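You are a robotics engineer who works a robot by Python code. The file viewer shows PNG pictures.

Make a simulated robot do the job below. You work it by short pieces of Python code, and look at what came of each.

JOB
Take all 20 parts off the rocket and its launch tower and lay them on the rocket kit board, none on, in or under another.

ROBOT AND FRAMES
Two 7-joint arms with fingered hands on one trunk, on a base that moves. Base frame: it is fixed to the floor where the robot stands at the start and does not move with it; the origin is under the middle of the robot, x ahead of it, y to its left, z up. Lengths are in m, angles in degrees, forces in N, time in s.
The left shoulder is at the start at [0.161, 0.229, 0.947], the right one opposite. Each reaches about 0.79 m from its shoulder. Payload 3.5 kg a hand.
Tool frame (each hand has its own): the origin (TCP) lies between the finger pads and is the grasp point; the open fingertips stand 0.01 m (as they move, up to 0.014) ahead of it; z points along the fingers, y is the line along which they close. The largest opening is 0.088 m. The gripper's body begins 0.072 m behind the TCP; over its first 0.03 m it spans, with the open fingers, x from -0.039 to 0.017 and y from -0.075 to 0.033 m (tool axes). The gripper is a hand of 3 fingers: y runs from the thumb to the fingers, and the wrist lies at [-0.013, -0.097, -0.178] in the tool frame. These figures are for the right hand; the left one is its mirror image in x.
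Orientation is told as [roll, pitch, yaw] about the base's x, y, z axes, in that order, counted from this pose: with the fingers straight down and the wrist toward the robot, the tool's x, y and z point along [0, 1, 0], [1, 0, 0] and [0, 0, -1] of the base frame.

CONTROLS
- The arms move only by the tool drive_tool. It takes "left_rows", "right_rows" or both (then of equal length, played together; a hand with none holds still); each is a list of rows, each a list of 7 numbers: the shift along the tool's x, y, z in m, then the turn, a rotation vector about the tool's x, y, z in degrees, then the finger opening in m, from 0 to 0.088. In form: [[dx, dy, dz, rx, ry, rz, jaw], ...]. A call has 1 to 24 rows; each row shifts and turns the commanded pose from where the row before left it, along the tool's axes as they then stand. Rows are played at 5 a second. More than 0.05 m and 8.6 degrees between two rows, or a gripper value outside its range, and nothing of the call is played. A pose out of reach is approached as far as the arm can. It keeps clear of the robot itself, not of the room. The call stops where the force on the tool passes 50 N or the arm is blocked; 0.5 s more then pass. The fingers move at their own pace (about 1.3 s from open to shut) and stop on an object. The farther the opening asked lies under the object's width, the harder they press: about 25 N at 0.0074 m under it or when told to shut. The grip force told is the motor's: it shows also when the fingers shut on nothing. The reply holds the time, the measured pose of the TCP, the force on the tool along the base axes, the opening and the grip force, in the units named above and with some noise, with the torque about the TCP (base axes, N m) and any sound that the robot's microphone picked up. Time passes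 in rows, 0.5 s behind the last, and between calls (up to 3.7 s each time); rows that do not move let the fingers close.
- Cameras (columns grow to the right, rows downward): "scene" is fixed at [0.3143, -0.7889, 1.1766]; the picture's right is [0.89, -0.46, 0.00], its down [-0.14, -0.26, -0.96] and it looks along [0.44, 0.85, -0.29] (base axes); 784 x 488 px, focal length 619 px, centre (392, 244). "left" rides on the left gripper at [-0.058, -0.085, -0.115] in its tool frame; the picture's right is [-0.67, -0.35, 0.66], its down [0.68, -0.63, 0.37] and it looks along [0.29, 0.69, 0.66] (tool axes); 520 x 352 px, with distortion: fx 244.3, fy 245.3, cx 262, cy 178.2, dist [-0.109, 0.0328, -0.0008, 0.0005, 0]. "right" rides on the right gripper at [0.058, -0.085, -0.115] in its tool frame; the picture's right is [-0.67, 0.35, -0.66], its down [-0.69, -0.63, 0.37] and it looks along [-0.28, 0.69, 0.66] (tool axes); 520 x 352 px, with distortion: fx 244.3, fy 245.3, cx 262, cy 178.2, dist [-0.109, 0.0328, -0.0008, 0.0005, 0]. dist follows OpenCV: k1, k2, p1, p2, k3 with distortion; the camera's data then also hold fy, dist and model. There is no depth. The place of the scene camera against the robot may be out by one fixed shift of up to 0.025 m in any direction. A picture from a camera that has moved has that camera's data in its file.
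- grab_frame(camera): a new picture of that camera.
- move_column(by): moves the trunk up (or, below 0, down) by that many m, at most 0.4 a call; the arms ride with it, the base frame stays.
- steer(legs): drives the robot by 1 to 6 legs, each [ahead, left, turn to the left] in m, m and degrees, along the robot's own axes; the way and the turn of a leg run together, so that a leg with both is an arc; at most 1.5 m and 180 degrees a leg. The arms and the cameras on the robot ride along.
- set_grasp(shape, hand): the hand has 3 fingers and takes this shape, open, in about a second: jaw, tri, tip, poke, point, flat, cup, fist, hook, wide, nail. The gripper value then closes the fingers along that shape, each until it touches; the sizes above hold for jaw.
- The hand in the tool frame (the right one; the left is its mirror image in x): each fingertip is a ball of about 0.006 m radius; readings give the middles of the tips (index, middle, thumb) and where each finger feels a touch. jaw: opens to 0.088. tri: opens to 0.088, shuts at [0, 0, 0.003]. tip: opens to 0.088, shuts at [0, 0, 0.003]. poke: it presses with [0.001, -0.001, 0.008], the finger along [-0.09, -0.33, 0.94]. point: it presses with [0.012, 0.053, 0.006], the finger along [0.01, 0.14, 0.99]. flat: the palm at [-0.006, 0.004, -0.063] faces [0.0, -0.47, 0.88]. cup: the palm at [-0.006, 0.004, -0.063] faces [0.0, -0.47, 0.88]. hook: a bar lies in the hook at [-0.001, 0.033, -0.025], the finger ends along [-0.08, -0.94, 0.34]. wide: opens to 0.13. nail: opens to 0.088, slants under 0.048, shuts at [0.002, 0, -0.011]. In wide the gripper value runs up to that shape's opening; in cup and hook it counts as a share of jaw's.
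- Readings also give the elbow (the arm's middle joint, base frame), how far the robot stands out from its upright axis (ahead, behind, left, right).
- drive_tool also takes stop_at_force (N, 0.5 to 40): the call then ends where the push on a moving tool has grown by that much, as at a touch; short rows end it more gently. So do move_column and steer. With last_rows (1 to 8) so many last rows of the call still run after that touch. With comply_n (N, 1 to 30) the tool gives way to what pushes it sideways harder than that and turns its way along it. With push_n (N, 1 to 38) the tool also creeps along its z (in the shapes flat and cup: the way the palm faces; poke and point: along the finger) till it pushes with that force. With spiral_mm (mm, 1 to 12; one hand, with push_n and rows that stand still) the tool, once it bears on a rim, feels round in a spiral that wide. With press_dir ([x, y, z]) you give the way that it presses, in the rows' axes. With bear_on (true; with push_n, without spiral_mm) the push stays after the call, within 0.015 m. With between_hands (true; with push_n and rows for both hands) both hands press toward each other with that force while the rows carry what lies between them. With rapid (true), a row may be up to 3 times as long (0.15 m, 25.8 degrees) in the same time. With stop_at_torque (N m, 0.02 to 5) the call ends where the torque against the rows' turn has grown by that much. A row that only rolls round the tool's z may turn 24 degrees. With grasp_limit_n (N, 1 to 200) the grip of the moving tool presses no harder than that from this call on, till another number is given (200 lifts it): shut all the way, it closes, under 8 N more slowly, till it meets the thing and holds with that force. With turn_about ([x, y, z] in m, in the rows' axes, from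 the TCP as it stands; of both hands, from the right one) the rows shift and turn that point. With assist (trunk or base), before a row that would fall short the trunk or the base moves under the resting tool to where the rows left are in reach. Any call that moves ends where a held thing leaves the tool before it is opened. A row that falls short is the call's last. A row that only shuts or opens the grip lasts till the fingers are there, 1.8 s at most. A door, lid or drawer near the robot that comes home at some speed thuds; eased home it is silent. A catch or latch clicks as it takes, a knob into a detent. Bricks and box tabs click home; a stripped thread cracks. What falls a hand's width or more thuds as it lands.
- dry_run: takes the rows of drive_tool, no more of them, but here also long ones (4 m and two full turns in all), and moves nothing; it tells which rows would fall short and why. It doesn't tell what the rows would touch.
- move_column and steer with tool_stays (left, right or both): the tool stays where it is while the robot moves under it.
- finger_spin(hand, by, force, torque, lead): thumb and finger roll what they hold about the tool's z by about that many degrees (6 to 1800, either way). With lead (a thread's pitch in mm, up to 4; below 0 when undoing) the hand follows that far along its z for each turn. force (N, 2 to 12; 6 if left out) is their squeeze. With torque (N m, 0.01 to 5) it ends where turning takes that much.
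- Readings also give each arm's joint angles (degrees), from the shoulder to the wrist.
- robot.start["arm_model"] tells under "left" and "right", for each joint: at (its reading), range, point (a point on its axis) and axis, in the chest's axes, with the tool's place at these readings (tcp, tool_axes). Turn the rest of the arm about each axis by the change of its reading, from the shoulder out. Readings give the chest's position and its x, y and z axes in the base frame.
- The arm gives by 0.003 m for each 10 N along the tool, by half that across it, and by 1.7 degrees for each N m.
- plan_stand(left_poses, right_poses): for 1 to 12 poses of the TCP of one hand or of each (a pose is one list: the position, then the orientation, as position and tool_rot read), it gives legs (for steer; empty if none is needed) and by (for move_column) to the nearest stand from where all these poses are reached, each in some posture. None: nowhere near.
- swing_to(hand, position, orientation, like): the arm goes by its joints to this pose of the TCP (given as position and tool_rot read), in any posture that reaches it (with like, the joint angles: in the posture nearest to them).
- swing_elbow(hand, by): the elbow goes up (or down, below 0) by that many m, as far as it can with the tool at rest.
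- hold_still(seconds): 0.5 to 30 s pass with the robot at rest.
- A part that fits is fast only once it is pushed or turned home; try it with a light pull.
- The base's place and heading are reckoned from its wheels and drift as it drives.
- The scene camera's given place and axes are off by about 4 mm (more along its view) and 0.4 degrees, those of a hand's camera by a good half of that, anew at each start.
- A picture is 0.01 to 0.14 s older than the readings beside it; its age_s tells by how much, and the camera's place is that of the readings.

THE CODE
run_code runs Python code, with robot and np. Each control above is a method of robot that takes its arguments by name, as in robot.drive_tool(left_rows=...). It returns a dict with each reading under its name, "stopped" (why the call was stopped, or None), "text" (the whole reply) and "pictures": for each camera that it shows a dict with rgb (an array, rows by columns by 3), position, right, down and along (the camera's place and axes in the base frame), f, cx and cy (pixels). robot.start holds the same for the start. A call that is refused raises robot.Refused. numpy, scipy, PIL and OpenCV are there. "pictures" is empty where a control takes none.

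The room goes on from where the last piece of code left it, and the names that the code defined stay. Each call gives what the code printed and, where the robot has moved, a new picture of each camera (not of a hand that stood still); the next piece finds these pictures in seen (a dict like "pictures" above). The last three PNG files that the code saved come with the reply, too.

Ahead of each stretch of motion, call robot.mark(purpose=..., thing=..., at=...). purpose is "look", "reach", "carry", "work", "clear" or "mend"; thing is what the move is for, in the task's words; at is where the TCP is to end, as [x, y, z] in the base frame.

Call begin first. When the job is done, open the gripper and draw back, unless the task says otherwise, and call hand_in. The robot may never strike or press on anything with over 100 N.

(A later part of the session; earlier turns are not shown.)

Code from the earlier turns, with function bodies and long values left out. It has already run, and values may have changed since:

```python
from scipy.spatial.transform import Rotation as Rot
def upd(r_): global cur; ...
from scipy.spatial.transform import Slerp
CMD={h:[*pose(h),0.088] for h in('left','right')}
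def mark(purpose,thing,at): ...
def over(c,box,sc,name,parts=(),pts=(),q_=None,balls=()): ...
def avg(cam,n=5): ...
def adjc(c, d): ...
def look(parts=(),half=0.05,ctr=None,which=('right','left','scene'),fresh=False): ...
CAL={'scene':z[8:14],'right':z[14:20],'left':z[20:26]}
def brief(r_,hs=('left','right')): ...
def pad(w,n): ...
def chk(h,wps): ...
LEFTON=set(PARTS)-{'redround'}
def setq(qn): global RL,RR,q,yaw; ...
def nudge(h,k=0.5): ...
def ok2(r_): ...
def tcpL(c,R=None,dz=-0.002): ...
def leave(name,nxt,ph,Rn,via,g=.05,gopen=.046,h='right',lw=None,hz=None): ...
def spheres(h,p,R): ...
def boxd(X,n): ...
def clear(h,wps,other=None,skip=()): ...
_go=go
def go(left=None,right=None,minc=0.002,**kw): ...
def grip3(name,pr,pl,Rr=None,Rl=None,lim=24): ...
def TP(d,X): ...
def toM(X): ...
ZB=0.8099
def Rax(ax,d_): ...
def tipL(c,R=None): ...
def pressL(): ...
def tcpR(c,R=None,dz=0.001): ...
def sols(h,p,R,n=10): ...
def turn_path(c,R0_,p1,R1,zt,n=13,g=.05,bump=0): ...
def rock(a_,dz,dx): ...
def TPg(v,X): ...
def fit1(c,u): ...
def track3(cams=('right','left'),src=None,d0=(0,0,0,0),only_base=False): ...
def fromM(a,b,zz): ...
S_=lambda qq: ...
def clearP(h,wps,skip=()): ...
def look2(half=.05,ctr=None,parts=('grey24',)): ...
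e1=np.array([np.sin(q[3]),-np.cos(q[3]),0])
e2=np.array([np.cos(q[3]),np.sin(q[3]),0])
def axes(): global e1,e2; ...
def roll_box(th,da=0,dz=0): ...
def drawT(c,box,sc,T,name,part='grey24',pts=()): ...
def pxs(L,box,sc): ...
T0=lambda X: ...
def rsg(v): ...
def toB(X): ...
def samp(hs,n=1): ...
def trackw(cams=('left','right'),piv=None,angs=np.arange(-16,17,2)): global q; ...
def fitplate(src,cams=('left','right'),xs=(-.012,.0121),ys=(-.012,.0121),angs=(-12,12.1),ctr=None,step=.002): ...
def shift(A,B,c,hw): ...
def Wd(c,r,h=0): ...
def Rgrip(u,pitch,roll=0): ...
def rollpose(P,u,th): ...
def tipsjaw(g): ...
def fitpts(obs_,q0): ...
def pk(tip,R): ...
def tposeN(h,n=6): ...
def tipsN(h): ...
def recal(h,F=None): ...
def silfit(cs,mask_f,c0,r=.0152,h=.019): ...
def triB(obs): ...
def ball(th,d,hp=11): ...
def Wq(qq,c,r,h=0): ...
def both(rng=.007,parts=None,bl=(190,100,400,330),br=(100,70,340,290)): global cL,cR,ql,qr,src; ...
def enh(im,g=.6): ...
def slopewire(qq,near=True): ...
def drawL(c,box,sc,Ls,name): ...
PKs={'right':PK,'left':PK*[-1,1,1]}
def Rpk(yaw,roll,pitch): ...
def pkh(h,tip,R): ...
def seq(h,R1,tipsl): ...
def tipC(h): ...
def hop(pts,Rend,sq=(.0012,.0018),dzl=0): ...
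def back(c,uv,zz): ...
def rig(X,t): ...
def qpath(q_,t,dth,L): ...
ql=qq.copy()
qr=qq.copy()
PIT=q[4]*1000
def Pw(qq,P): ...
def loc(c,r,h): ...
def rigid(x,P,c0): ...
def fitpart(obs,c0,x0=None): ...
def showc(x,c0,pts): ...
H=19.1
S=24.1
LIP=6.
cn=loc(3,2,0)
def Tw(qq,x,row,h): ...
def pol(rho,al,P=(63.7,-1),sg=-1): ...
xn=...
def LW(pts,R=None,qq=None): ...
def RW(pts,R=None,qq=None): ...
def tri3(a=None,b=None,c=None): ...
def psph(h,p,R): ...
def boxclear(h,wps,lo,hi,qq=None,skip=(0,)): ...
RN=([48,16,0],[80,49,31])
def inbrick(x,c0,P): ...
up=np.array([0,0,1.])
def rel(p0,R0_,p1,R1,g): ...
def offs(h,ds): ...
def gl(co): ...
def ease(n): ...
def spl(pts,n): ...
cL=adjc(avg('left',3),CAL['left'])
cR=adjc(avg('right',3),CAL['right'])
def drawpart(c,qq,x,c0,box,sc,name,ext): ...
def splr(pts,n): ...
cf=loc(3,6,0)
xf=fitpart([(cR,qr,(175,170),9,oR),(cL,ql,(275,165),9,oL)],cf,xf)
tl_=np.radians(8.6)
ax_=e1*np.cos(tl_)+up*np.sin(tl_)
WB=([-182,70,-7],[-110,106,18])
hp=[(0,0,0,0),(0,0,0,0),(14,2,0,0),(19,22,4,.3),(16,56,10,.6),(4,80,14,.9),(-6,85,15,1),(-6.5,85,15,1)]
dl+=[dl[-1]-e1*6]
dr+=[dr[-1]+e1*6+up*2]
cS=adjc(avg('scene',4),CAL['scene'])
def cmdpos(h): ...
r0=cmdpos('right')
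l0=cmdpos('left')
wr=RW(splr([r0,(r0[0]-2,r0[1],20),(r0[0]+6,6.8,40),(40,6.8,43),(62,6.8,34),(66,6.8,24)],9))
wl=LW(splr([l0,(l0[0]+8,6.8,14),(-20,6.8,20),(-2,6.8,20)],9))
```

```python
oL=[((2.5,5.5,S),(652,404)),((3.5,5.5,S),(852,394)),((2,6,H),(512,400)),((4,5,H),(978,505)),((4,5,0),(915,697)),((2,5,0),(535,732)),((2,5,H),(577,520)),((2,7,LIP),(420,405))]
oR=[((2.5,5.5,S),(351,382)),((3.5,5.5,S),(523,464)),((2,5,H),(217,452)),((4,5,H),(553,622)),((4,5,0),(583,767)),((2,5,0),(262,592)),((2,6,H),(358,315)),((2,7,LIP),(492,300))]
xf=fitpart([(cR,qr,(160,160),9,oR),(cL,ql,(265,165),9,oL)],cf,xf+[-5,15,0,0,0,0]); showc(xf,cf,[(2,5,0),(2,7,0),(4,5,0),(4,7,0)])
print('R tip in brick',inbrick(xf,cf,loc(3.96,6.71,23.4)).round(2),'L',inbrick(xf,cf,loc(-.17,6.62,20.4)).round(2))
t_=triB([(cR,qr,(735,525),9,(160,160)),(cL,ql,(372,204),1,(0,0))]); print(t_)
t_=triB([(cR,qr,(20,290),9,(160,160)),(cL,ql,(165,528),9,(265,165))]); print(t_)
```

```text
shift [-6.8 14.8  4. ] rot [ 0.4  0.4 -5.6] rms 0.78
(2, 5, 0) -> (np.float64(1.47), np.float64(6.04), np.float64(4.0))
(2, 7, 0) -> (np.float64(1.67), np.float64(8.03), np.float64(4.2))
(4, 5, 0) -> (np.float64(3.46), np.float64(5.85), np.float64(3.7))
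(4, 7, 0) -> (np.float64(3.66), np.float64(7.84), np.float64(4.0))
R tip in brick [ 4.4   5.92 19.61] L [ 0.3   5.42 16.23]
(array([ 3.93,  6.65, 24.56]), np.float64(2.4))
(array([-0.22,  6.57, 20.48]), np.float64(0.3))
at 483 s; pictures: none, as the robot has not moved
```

```python
r0=cmdpos('right'); l0=cmdpos('left'); print(r0,l0)
wr=RW([(66,6.75,20),(65.5,6.72,15),(64,6.7,12.3),(61.5,6.7,12.3),(59.5,6.7,12.3),(58.3,6.7,12.3)])
wl=LW([(5,6.8,18),(12,6.82,14.5),(16,6.83,13),(18.7,6.83,13),(20.7,6.83,13),(21.9,6.83,13)])
print(chk('left',wl),chk('right',wr))
mark('reach','far red slope',wr[-1][0])
r=_go(left=wl,right=wr)
both(rng=.004,parts=('base',),bl=(190,110,420,340))
over(cL,(250,165,360,265),9,'/tmp/b.png',balls=[tipsN('left')[0]]); over(cR,(160,160,275,260),9,'/tmp/a.png',balls=[tipsN('right')[0]]);
```

```text
[64.8286646  6.79      24.       ] [-4.73201931  6.7        20.        ]
[42, 43, 44, 44, 44, 44] [48, 48, 48, 50, 50, 51]
t 484.7 stopped: None []
  l [0.7647 0.1185 0.8296] [-51.3 -10.8  21.1] F [-2.7, 5.2, 2.3] M [-0.01, -0.04, 0.1] gap 0.0003 grip 0.0 err [-1.1  0.5 -0. ]
  r [0.7748 0.0739 0.8304] [45.  -0.1 16. ] F [-1.1, -6.3, 2.7] M [-0.01, -0.06, -0.03] gap 0.0001 grip 0.1 err [ 0.8 -0.7  1.2]
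track ('right',) [0.7 0.1] -0.0 score 21.4 at0 19.4
R tips [[3.77, 6.63, 14.0], [6.1, 6.67, 37.4], [5.31, 6.59, 42.2]]
track ('left',) [0.1 0.6] 0.56 score 23.3 at0 21.6
L tips [[1.39, 6.86, 13.8], [-0.97, 6.05, 32.2], [-0.24, 6.03, 37.5]] drift [14.3 21.2] 5.4
at 485 s; pictures: scene, right, left, b.png, a.png
```

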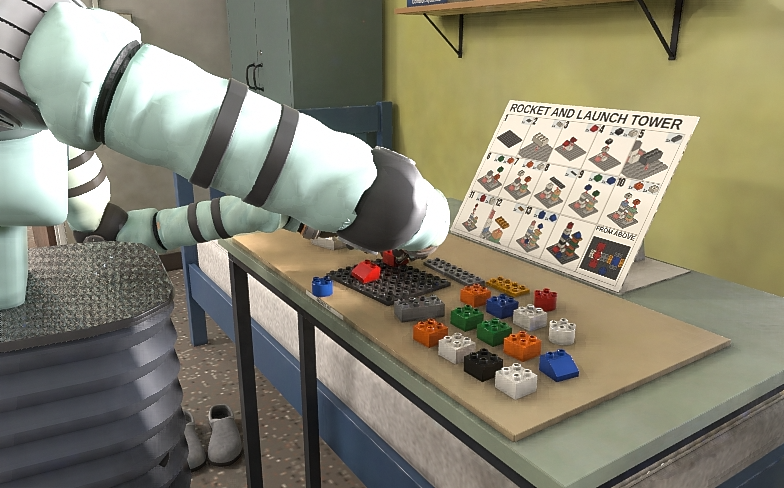

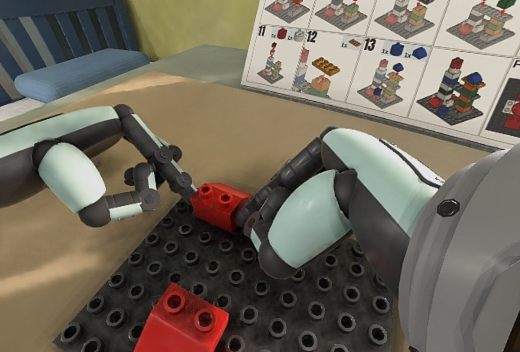

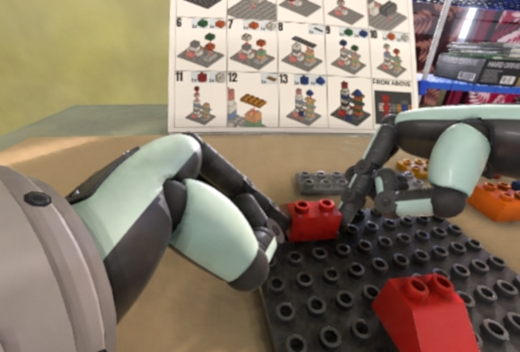

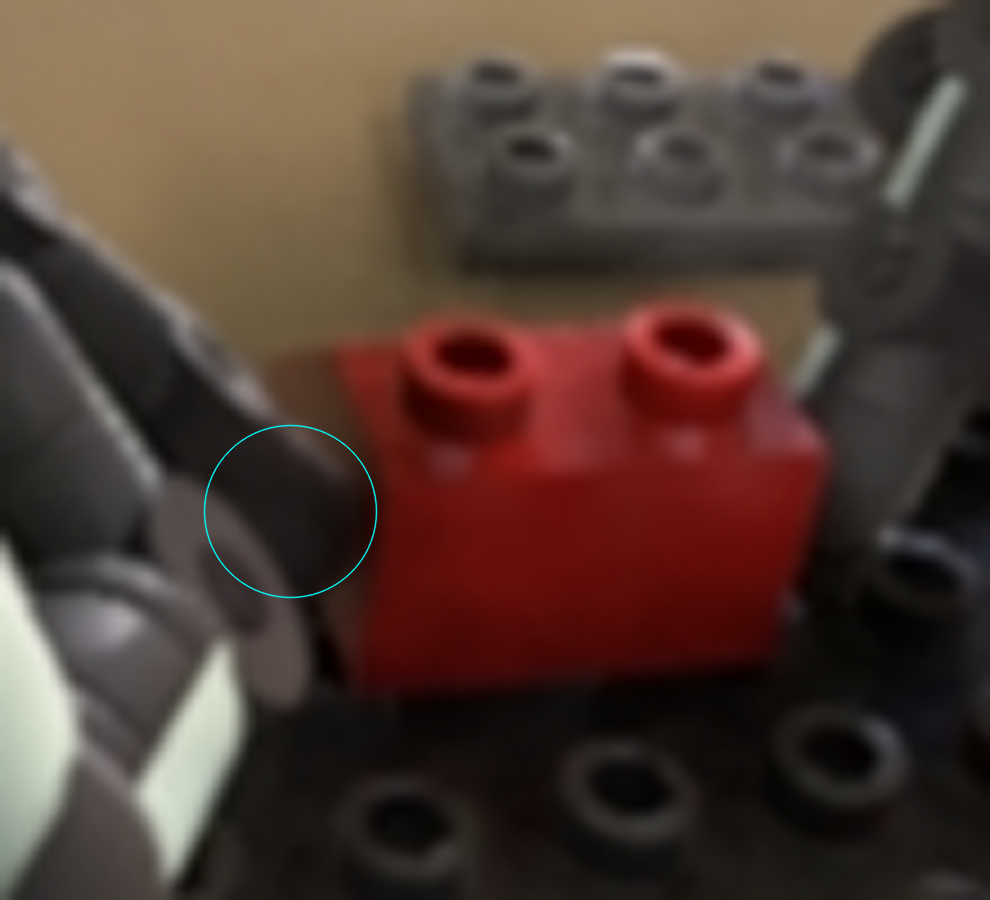

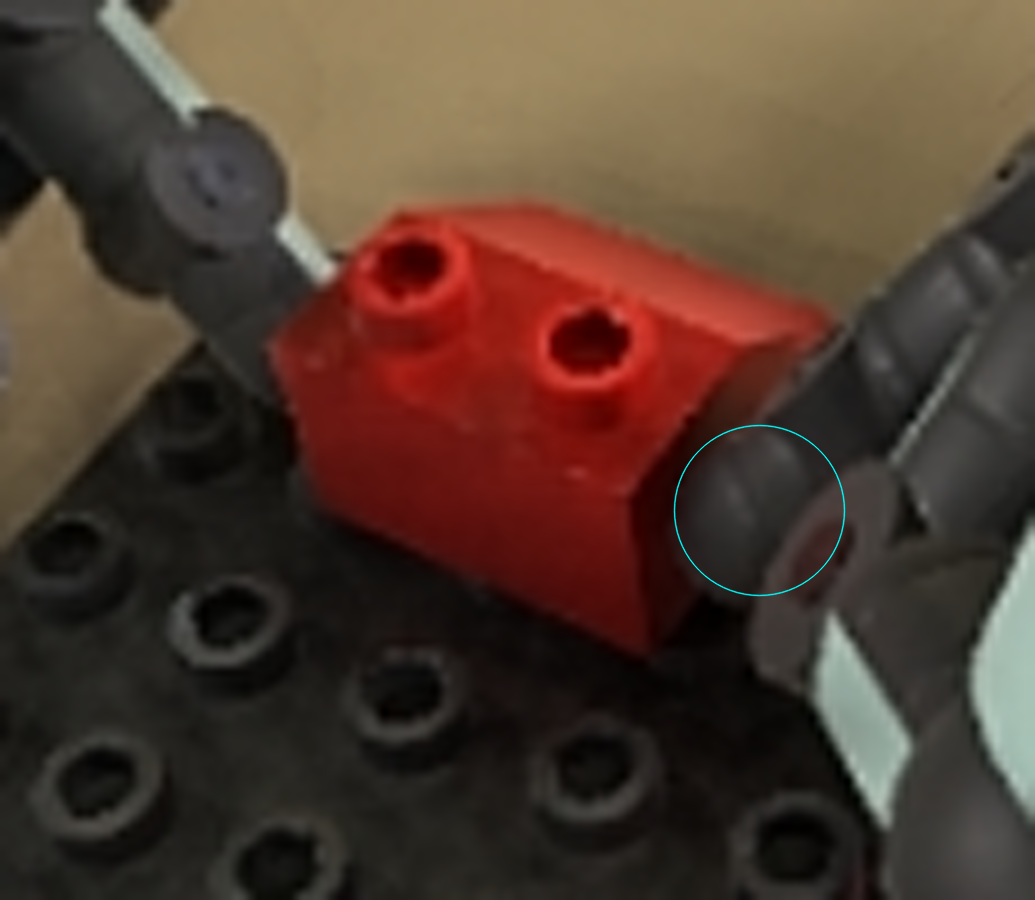

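```python
hd=-e1*np.cos(np.radians(15))+e2*np.sin(np.radians(15))
L0=-e1*2.2+e2*3.0-up*.5; R0_=e1*.6-e2*3.0-up*.5
dl=[L0*.6,L0]+[L0+hd*s for s in(3,9,17,25,30,32)]; dr=[R0_*.6,R0_]+[R0_+hd*s for s in(3,9,17,25,30,32)]
wl=offs('left',dl); wr=offs('right',dr)
print(chk('left',wl),chk('right',wr),boxclear('right',wr,*RN), np.linalg.norm(wl[-1][0]+wl[-1][1]@PKs['left']-wr[-1][0]-wr[-1][1]@PKs['right']))
mark('carry','far red slope',wl[-1][0])
r=_go(left=wl,right=wr)
both(rng=.005,parts=('base',),bl=(230,130,430,330),br=(130,130,330,330))
```

```text
[44, 45, 45, 45, 45, 45, 45, 45] [52, 52, 52, 51, 49, 48, 47, 47] (16.7, 9, 4) 0.04072431008453431
t 486.6 stopped: None []
  l [0.7693 0.153  0.8271] [-51.4 -10.8  21.1] F [-0.1, -0.6, 0.1] M [0.01, 0.0, 0.01] gap 0.0003 grip 0.0 err [-0.2  0.3 -1.9]
  r [0.7746 0.107  0.829 ] [44.9  0.  16. ] F [1.0, 0.5, -0.2] M [-0.01, 0.0, 0.03] gap 0.0001 grip 0.1 err [2.2 1.7 0.2]
track ('right',) [1.1 2.3] 0.75 score 18.5 at0 6.6
R tips [[1.96, 6.94, 13.2], [4.21, 7.01, 36.0], [3.42, 6.94, 40.8]]
track ('left',) [2.  2.9] -0.06 score 19.7 at0 0.8
L tips [[-0.53, 7.47, 11.4], [-2.89, 6.65, 29.7], [-2.17, 6.64, 35.0]] drift [16.2 24.1] 5.4
at 487 s; pictures: scene, right, left, b.png, a.png
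```

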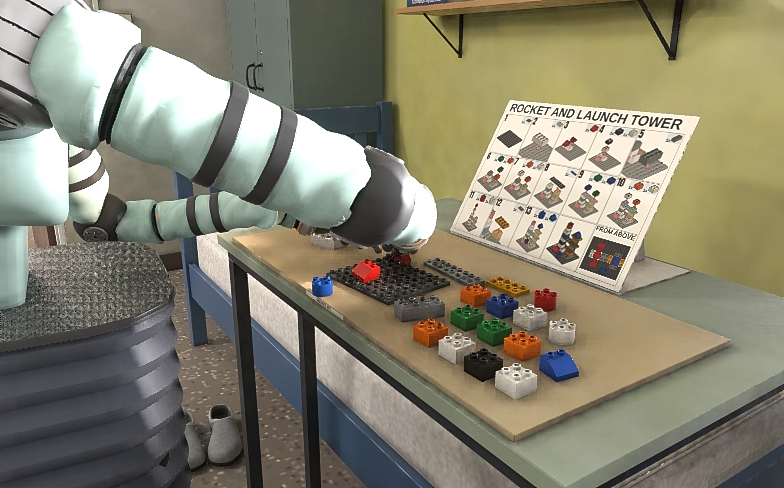

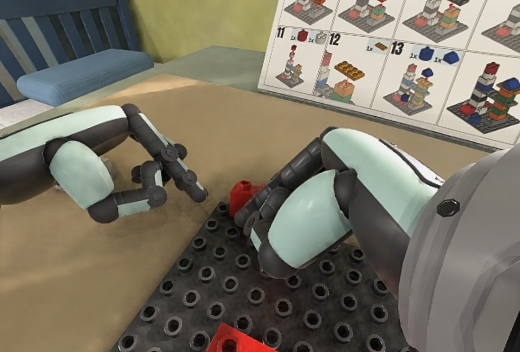

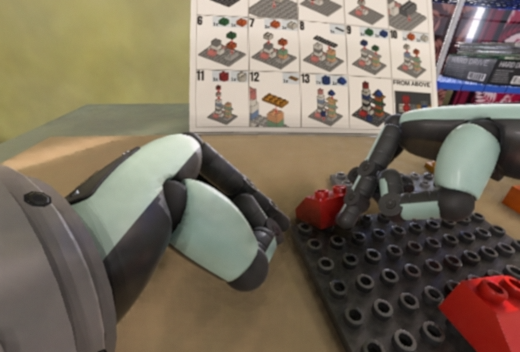

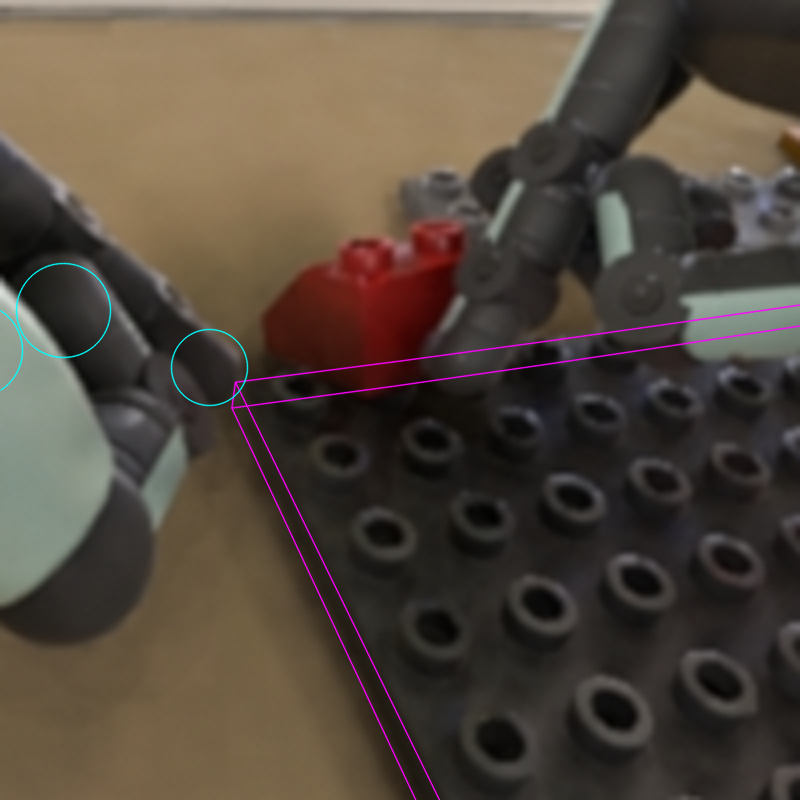

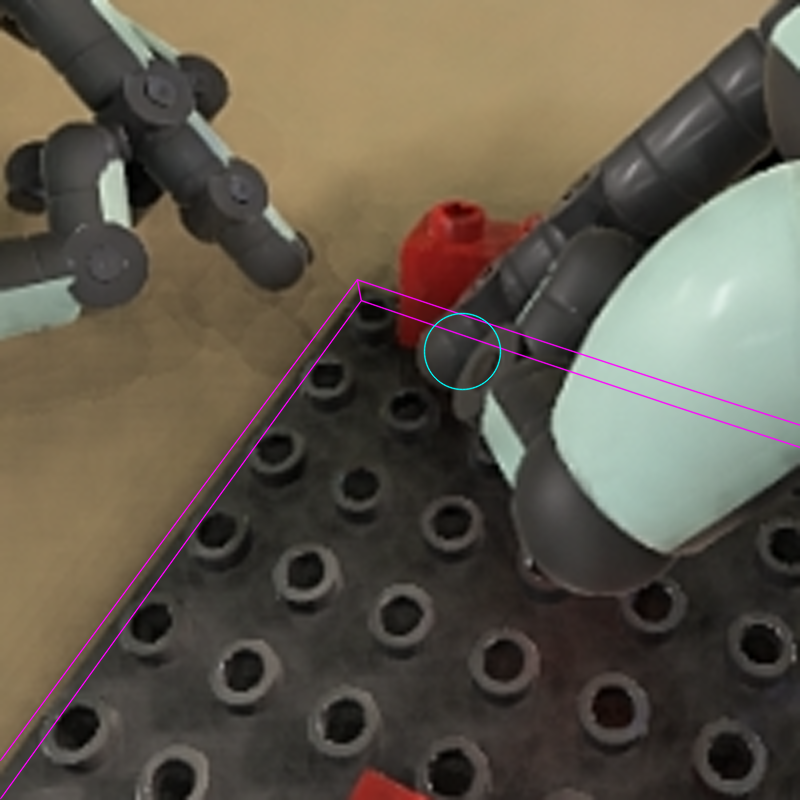

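```python
over(cL,(285,160,385,245),10,'/tmp/b.png'); over(cR,(205,160,285,235),12,'/tmp/a.png')
cS=adjc(avg('scene',4),CAL['scene']); over(cS,(365,235,455,295),11,'/tmp/c.png',parts=('base',),q_=ql,balls=[tipsN('right')[0]]);
```

```text
at 487 s; pictures: b.png, a.png, c.png
```

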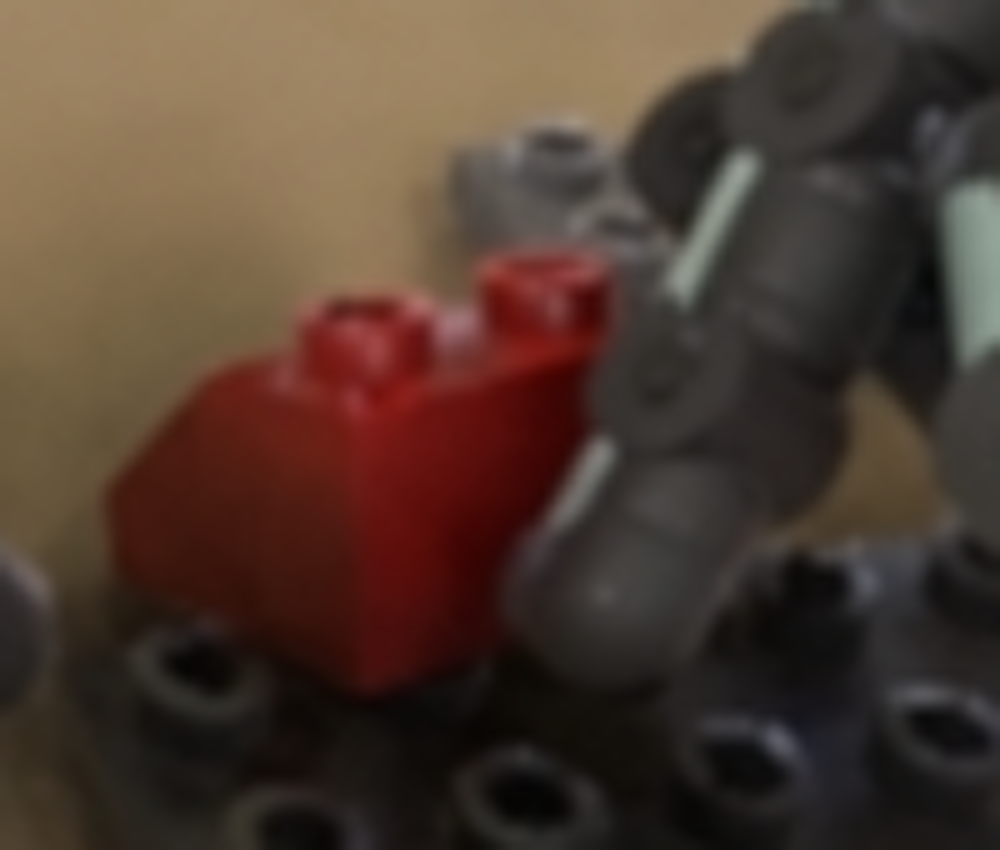

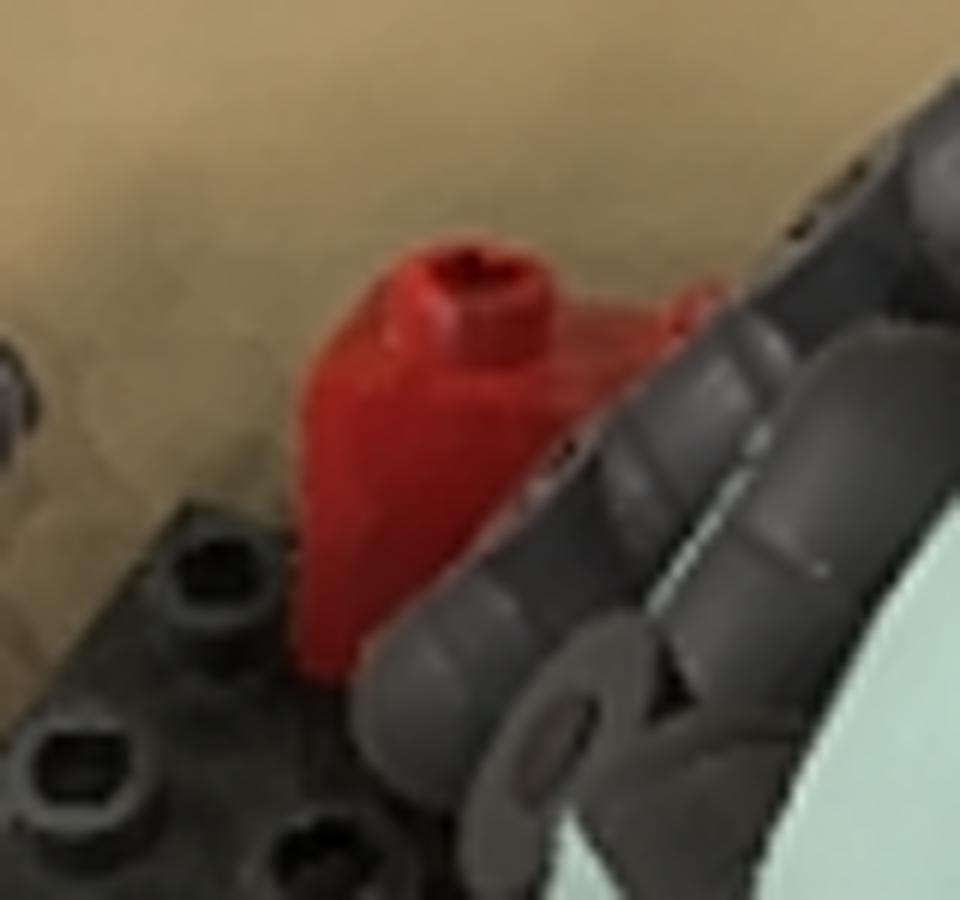

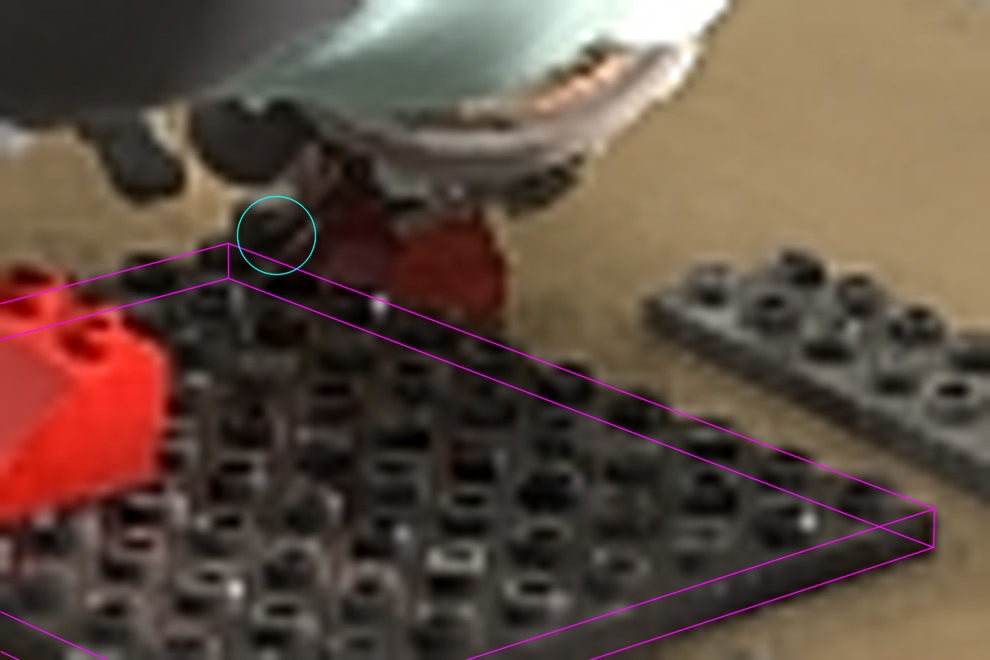

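```python
oL=[((2.5,5.5,S),(365,310)),((3.5,5.5,S),(545,263)),((2,6,H),(225,372)),((2,5,0),(365,693)),((2,5,H),(355,420)),((2,7,LIP),(105,490)),((2,7,0),(122,575))]
oR=[((2.5,5.5,S),(475,263)),((2,5,H),(305,385)),((2,5,0),(308,680))]
xf=fitpart([(cR,qr,(205,160),12,oR),(cL,ql,(285,160),10,oL)],cf,np.array([-22,42,0,-.4,0,.4])); showc(xf,cf,[(2,5,0),(2,7,0),(4,5,0),(4,7,0),(3,5,H)])
print('R tip in brick',inbrick(xf,cf,loc(1.96,6.94,13.2)).round(2))
setq(ql);axes()
for nm,c,uv,zz in [('far stud',cL,(np.array([555,143])+.5)/10-.5+(285,160),ZB+.011),('near stud',cL,(np.array([618,228])+.5)/10-.5+(285,160),ZB+.011),('scene near-left bottom',cS,(np.array([645,322])+.5)/11-.5+(365,235),ZB)]:
    print(nm,toB(np.r_[back(c,uv,zz),zz]))
```

```text
shift [-17.1  35.4  -0.7] rot [-19.5  -2.9  11.2] rms 0.67
(2, 5, 0) -> (np.float64(1.12), np.float64(7.12), np.float64(4.4))
(2, 7, 0) -> (np.float64(0.76), np.float64(8.97), np.float64(-6.2))
(4, 5, 0) -> (np.float64(3.08), np.float64(7.52), np.float64(4.9))
(4, 7, 0) -> (np.float64(2.72), np.float64(9.37), np.float64(-5.7))
(3, 5, 19.1) -> (np.float64(2.0), np.float64(7.72), np.float64(22.6))
R tip in brick [2.79 4.49 6.27]
far stud [[ 4.44 11.56  4.5 ]]
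near stud [[ 4.3  10.57  4.5 ]]
scene near-left bottom [[ 3.65 10.36 -6.5 ]]
at 487 s; pictures: none, as the robot has not moved
```

```python
r0=cmdpos('right'); l0=cmdpos('left'); print(r0,l0)
dx=r0[0]-1.96*PIT; drw=r0[1]-6.94; print(dx,drw)
wr=RW([(c*PIT+dx,r_+drw*.5,h) for c,r_,h in[(2.02,7.05,11.8),(2.08,7.3,10.8),(2.08,7.6,10.5),(2.02,7.95,10.5),(1.9,8.3,9.5),(1.75,8.6,6),(1.6,8.9,3.5),(1.47,9.2,3),(1.4,9.35,3)]])
def Rj(deg,roll=0,pitch=0): return Rgrip(e1*np.cos(np.radians(deg))+e2*np.sin(np.radians(deg)),pitch,roll)
Rg0=Rj(0); Ra=CMD['left'][1]; sl=Slerp([0,1],Rot.from_matrix([Ra,Rg0])); print(np.degrees(Rot.from_matrix(Ra.T@Rg0).magnitude()))
pts=splr([l0,(-14,7.2,30),(-22,5,55),(-20,3,65)],9)
wl=[(pkh('left',Tw(ql,*p),sl(t).as_matrix()),sl(t).as_matrix(),0,.0499) for p,t in zip(pts,np.linspace(0,.68,10)[1:])]
more=[(Tw(ql,64,2.2,h),sl(t).as_matrix()) for h,t in((60,.8),(55,.9),(50,1),(12,1))]+[(Tw(ql,64,2.2,12),Rj(-11)),(Tw(ql,64,2.2,12),Rj(-22)),(Tw(ql,10,3.5,12),Rj(-22)),(Tw(ql,-45,5,3),Rj(-22))]
print(chk('left',wl+more),chk('right',wr),clear('left',wl,wr),boxclear('left',wl,[-175,65,-7],[-100,106,18]))
```

```text
[30.44265758  6.9        11.8       ] [-7.88669886  7.4        12.5       ]
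-0.4732019313726994 -0.040000000000000036
103.82012450921393
[45, 45, 45, 43, 40, 38, 38, 38, 39, 44, 47, 50, 54, 55, 53, 50, 47] [47, 46, 44, 36, 30, 24, 19, 15, 13] ((np.float64(0.038), 'board', 2, 0), (np.float64(0.049), 'hand', [7, 0], 8)) (25.1, 12, 0)
at 487 s; pictures: none, as the robot has not moved
```

```python
mark('carry','far red slope',wr[-1][0])
r=_go(left=wl,right=wr,rstep=8.5)
both(rng=.005,parts=('base',),bl=(230,100,450,330),br=(130,130,330,330))
```

```text
t 488.8 stopped: None []
  l [0.7003 0.1481 0.8832] [-13.  -13.4 -48.2] F [1.0, 0.6, 0.2] M [-0.05, 0.0, 0.01] gap 0.0003 grip 0.0 err [-1.8 -0.1 -0.5]
  r [0.8093 0.1251 0.8205] [44.9 -0.  16.1] F [-0.5, -0.6, -0.1] M [-0.02, -0.01, -0.02] gap 0.0001 grip 0.1 err [1.6 2.7 0.5]
track ('right',) [1.  0.4] -0.48 score 11.4 at0 10.0
R tips [[1.3, 9.25, 4.6], [3.54, 9.34, 27.5], [2.75, 9.26, 32.2]]
track ('left',) [-1.2 -3.4] -0.24 score 20.4 at0 0.6
L tips [[-1.4, 3.0, 65.3], [-2.67, 3.61, 102.5], [-2.3, 2.92, 99.8]] drift [15.1 20.7] 5.1
at 489 s; pictures: scene, right, left, b.png, a.png
```

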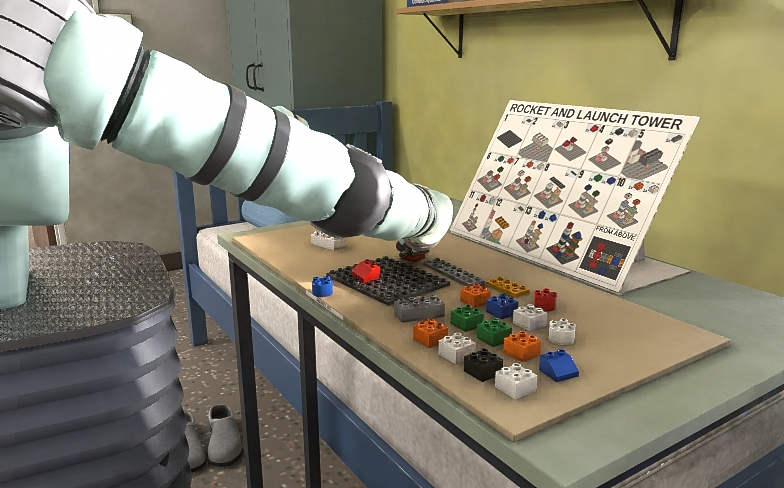

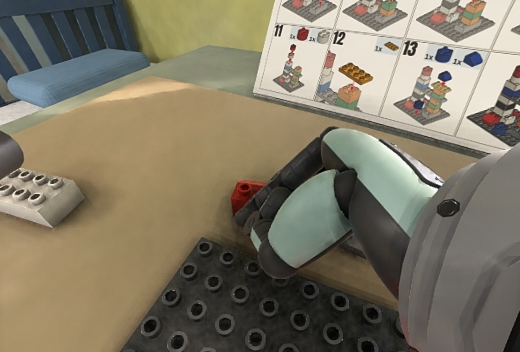

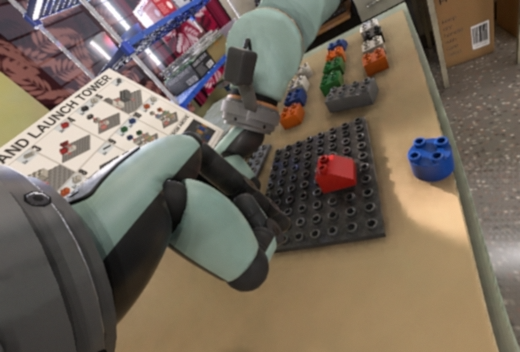

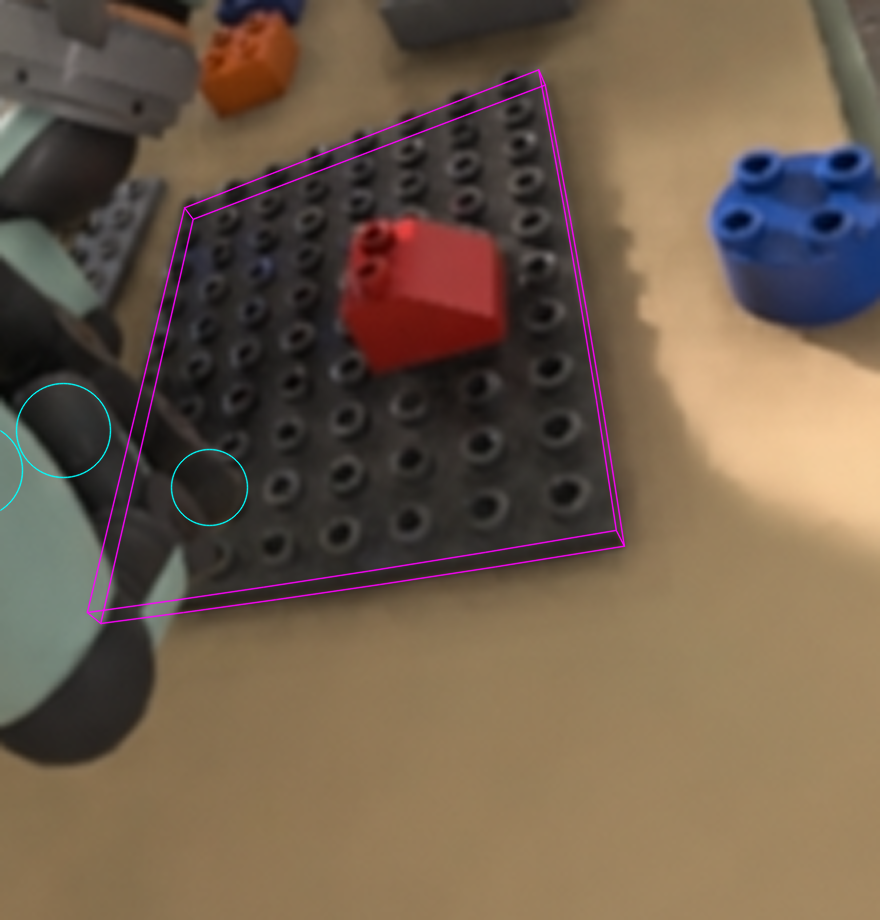

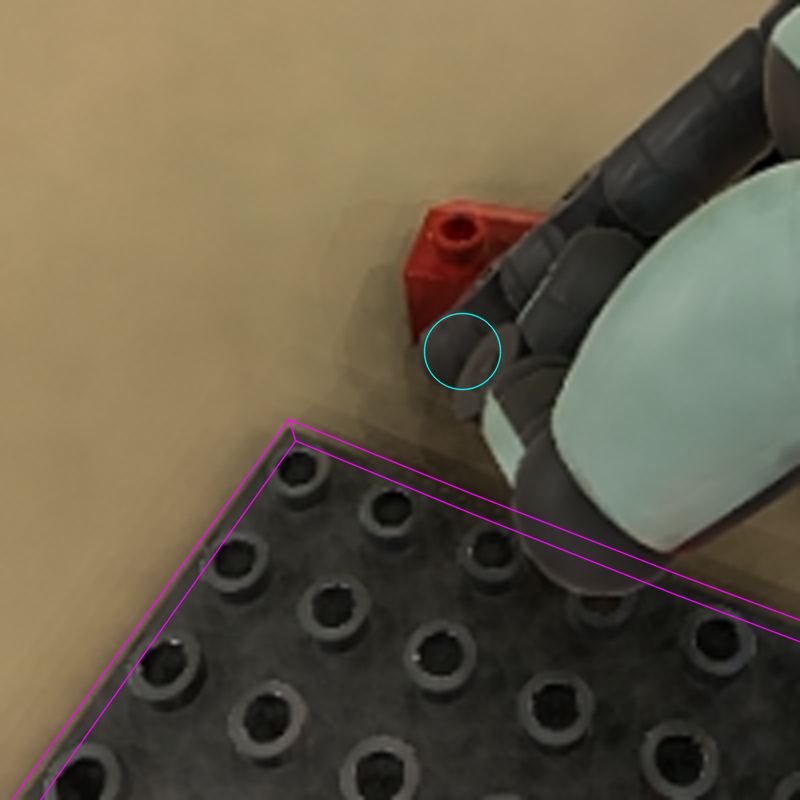

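```python
LEFTON.discard('redfar')
r0=cmdpos('right'); print(r0)
wr=RW(splr([r0,(r0[0]+3,r0[1]-.4,14),(r0[0]+25,7.8,24),(110,5.6,22),(126.2,5.0,13),(126.2,5.0,8)],10))
Ra=CMD['left'][1]; sl=Slerp([0,1],Rot.from_matrix([Ra,Rg0])); p0=CMD['left'][0]
P_=spl([p0*1e3,Tw(ql,10,2.6,62)*1e3,Tw(ql,60,2.25,48)*1e3],8)*1e-3
wl=[(p0,Ra,0,.0499)]*2+[(p,sl(t).as_matrix(),0,.0499) for p,t in zip(P_,ease(8))]
print(chk('left',wl),chk('right',wr),clear('left',wl,wr),clearP('right',wr),boxclear('right',wr,*RN,skip=()))
mark('reach','near red slope',wl[-1][0])
r=_go(left=wl,right=wr,rstep=8.5)
r=upd(robot.set_grasp(shape='jaw',hand='left')); CMD['left'][2]=.088; brief(r); print(r['left_fingertips'])
both(rng=.005,parts=('base',),bl=(150,90,450,340),br=(20,110,330,340))
```

```text
[21.13635293  9.23        3.        ]
[38, 39, 39, 40, 41, 42, 45, 47, 49, 50] [17, 24, 33, 41, 46, 49, 45, 45, 44, 44] ((np.float64(0.066), 'rednear', 7, 9), (np.float64(0.05), 'hand', [7, 0], 0)) (np.float64(0.019), 'grey24', 2, 9) (36.8, 9, 3)
t 491.9 stopped: None []
  l [0.7039 0.0638 0.8634] [ -0.4  -0.  -77.2] F [-1.1, 0.3, 0.8] M [0.01, 0.02, -0.01] gap 0.0003 grip 0.2 err [-1.6  1.7 -1. ]
  r [0.7668 0.0051 0.8263] [45.1 -0.1 16. ] F [0.8, -0.6, -0.8] M [-0.01, -0.04, -0.01] gap 0.0001 grip 0.0 err [ 1.9 -0.4  1.3]
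t 492.8 stopped: None []
  l [0.7039 0.0639 0.8635] [ -0.4   0.  -77.2] F [0.1, -1.0, -0.5] M [0.01, -0.01, -0.02] gap 0.0799 grip 0.2 err [-1.6  1.8 -0.9]
  r [0.7668 0.0052 0.8263] [45.1 -0.1 16. ] F [-0.6, 0.6, -0.3] M [0.01, 0.02, -0.03] gap 0.0001 grip 0.0 err [ 1.9 -0.3  1.3]
[[-0.0037, 0.0461, 0.0027], [0.0087, 0.0471, 0.004], [0.0003, -0.047, 0.0023]]
track ('right',) [-0.7 -3.6] 0.22 score 26.8 at0 1.1
R tips [[7.94, 5.07, 10.5], [10.19, 5.15, 33.3], [9.4, 5.08, 38.0]]
track ('left',) [-0.9  1.9] -0.09 score 24.7 at0 6.0
L tips [[6.72, 1.99, 44.4], [6.78, 2.78, 43.1], [0.82, 2.2, 44.8]] drift [14.2 22.6] 5.0
at 493 s; pictures: scene, right, left, b.png, a.png
```

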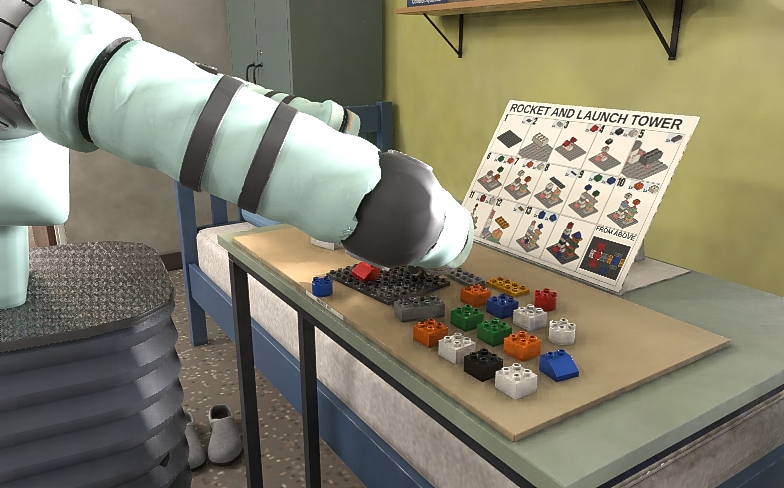

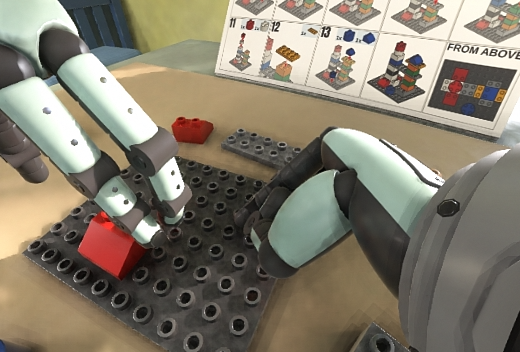

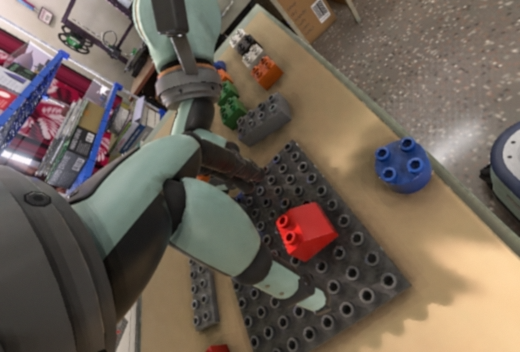

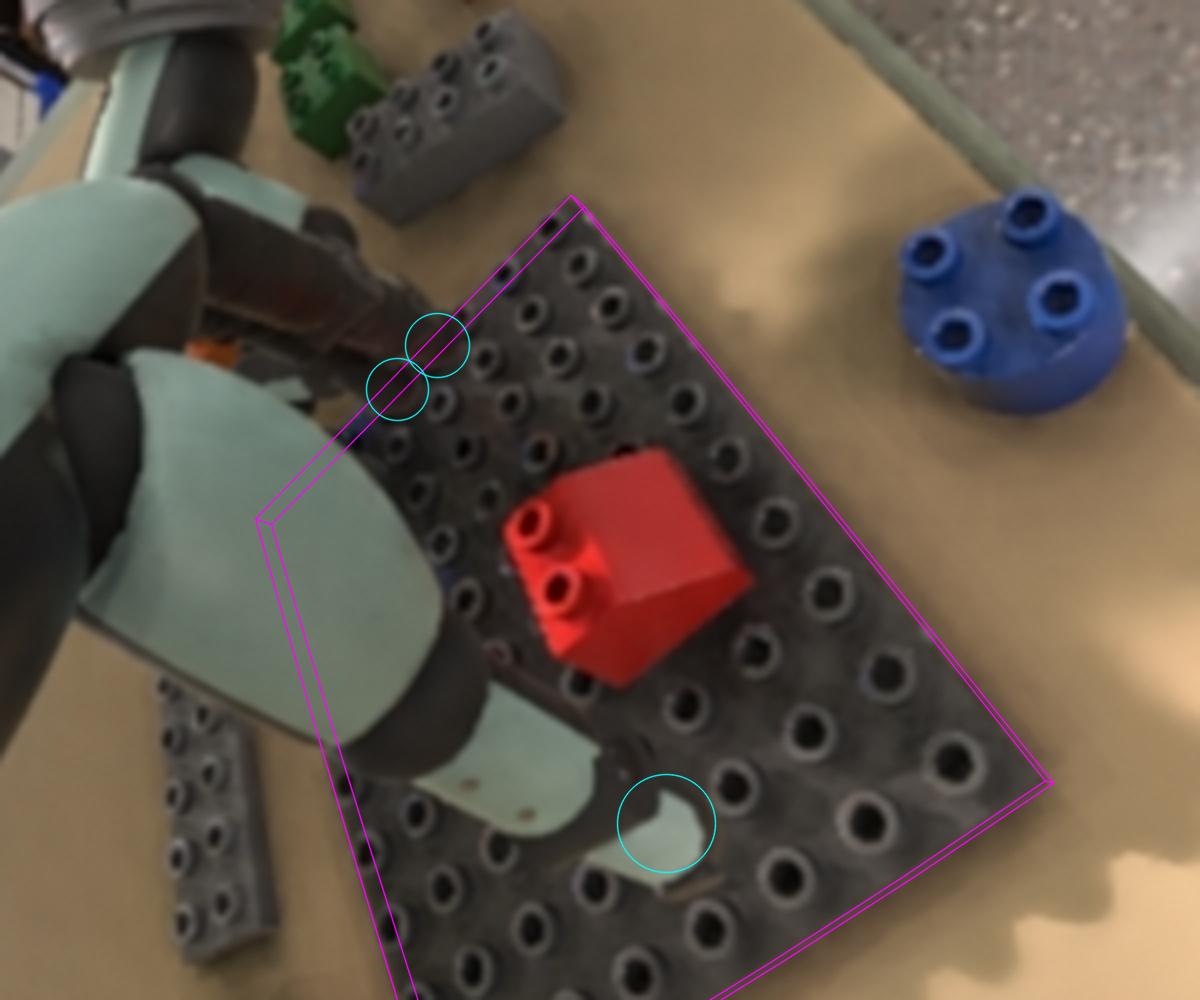

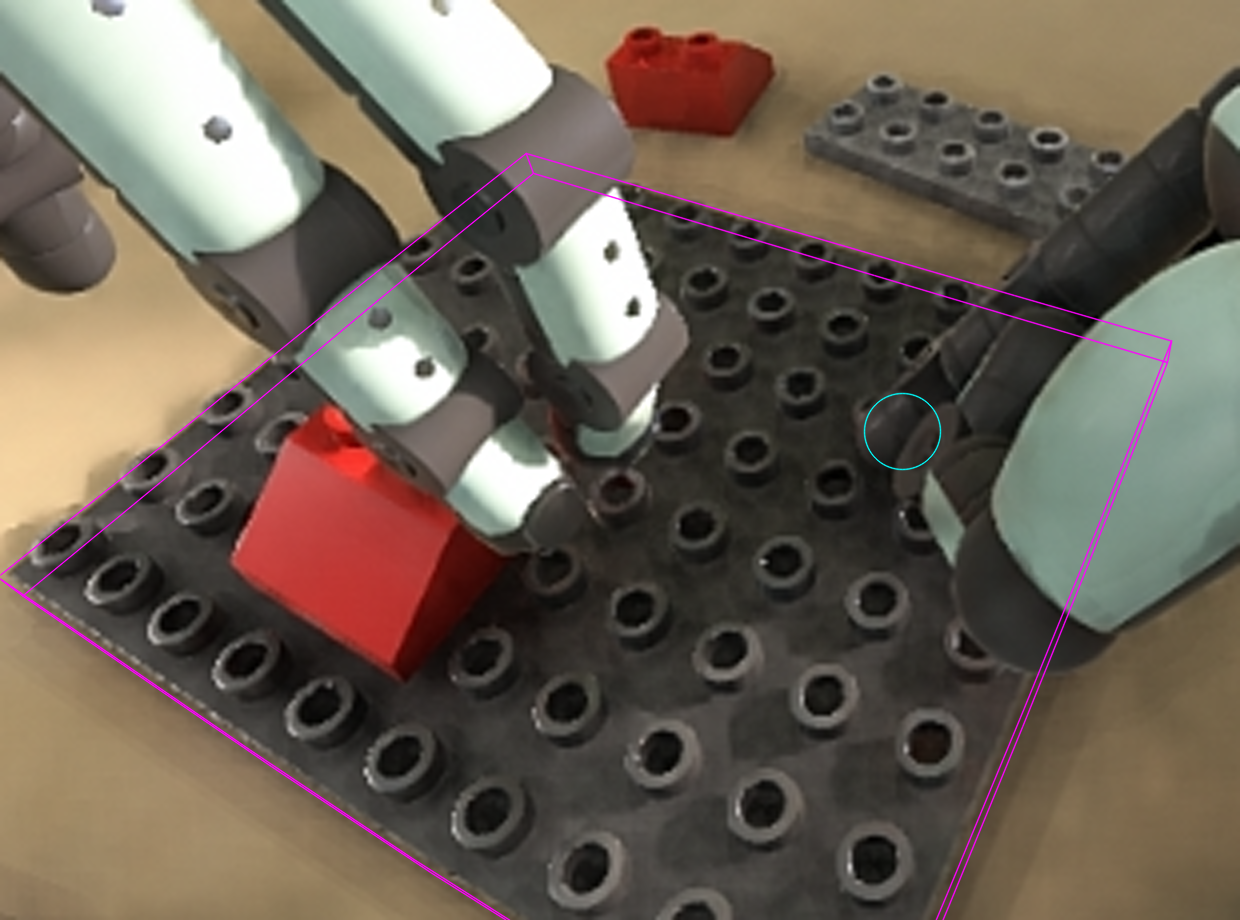

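```python
oL=[((2.5,2.5,S),(559,590)),((3.5,2.5,S),(534,522)),((4,1,LIP),(660,448)),((2,1,LIP),(737,568)),((2,1,0),(755,580)),((2,3,0),(620,690)),((2,3,H),(556,655)),((2,2,H),(620,603)),((4,3,H),(502,533))]
oR=[((2,1,LIP),(232,560)),((4,1,LIP),(393,665)),((4,1,0),(405,682)),((2,2,H),(287,440))]
xn=fitpart([(cR,qr,(20,110),4,oR),(cL,ql,(150,90),4,oL)],cn,xn); showc(xn,cn,[(2,1,0),(2,3,0),(4,1,0),(4,3,0),(3,2.1,8)])
gc=rigid(xn,loc(3,2.1,8),cn)[0]; yw=np.degrees(xn[5]); Rg=Rj(yw)
pG=Tw(ql,gc[0],gc[1]/PIT,15.5)+np.array([.001,0,.0005]); p0=CMD['left'][0]
wl=[(np.r_[pG[:2],pG[2]+h*1e-3] if h<27 else np.r_[(pG[:2]+p0[:2])/2,pG[2]+h*1e-3],Rg,g,.0499) for h,g in[(29,.046),(23,.046),(15,.046),(7,.046),(2,.046),(0,.036),(0,.029),(0,.029),(0,.029)]]
wr=pad(offs('right',[-up*3-e1*0,-up*7,-up*10,-up*12]),len(wl))
CMD['left'][2]=.046
print(chk('left',wl),chk('right',wr),clear('left',wl,wr,skip=('rednear',)))
mark('reach','near red slope',pG)
r=_go(left=wl,right=wr)
both(rng=.004,parts=('base',),bl=(170,110,400,320),br=(40,140,270,330))
```

```text
shift [15.9  0.5  5. ] rot [-0.7  8.7  0.1] rms 0.87
(2, 1, 0) -> (np.float64(3.02), np.float64(1.03), np.float64(7.6))
(2, 3, 0) -> (np.float64(3.02), np.float64(3.03), np.float64(7.2))
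(4, 1, 0) -> (np.float64(5.0), np.float64(1.03), np.float64(2.8))
(4, 3, 0) -> (np.float64(4.99), np.float64(3.03), np.float64(2.4))
(3, 2.1, 8) -> (np.float64(4.09), np.float64(2.14), np.float64(12.9))
[50, 51, 52, 53, 53, 53, 53, 53, 53] [34, 32, 30, 29, 29, 29, 29, 29, 29] ((np.float64(0.05), 'base', 7, 8), (np.float64(0.054), 'hand', [7, 0], 1))
t 496.2 stopped: None ['left_mean force: [-0.03, -0.91, 3.39]', 'right_mean force: [0.97, -4.58, 16.15]']
  l [0.703  0.0605 0.8326] [ -0.1  -0.2 -77.5] F [0.4, -2.2, 6.2] M [-0.12, -0.02, -0.01] gap 0.0256 grip 1.0 err [-1.8  1.2  0.2]
  r [0.7666 0.0027 0.8201] [45.3 -0.3 15.8] F [0.0, -9.3, 24.8] M [0.39, -0.18, -0.22] gap 0.0001 grip 0.0 err [ 1.6 -2.8  7.1]
track ('right',) [-0.8 -1.5] 0.3 score 23.7 at0 13.9
R tips [[8.01, 5.08, 4.3], [10.27, 5.12, 27.0], [9.48, 5.06, 31.7]]
track ('left',) [-0.2 -0.2] 0.6 score 21.8 at0 21.1
L tips [[5.18, 1.8, 12.5], [5.29, 2.69, 13.2], [2.73, 2.11, 14.1]] drift [14.  22.4] 5.6
at 496 s; pictures: scene, right, left, b.png, a.png
```

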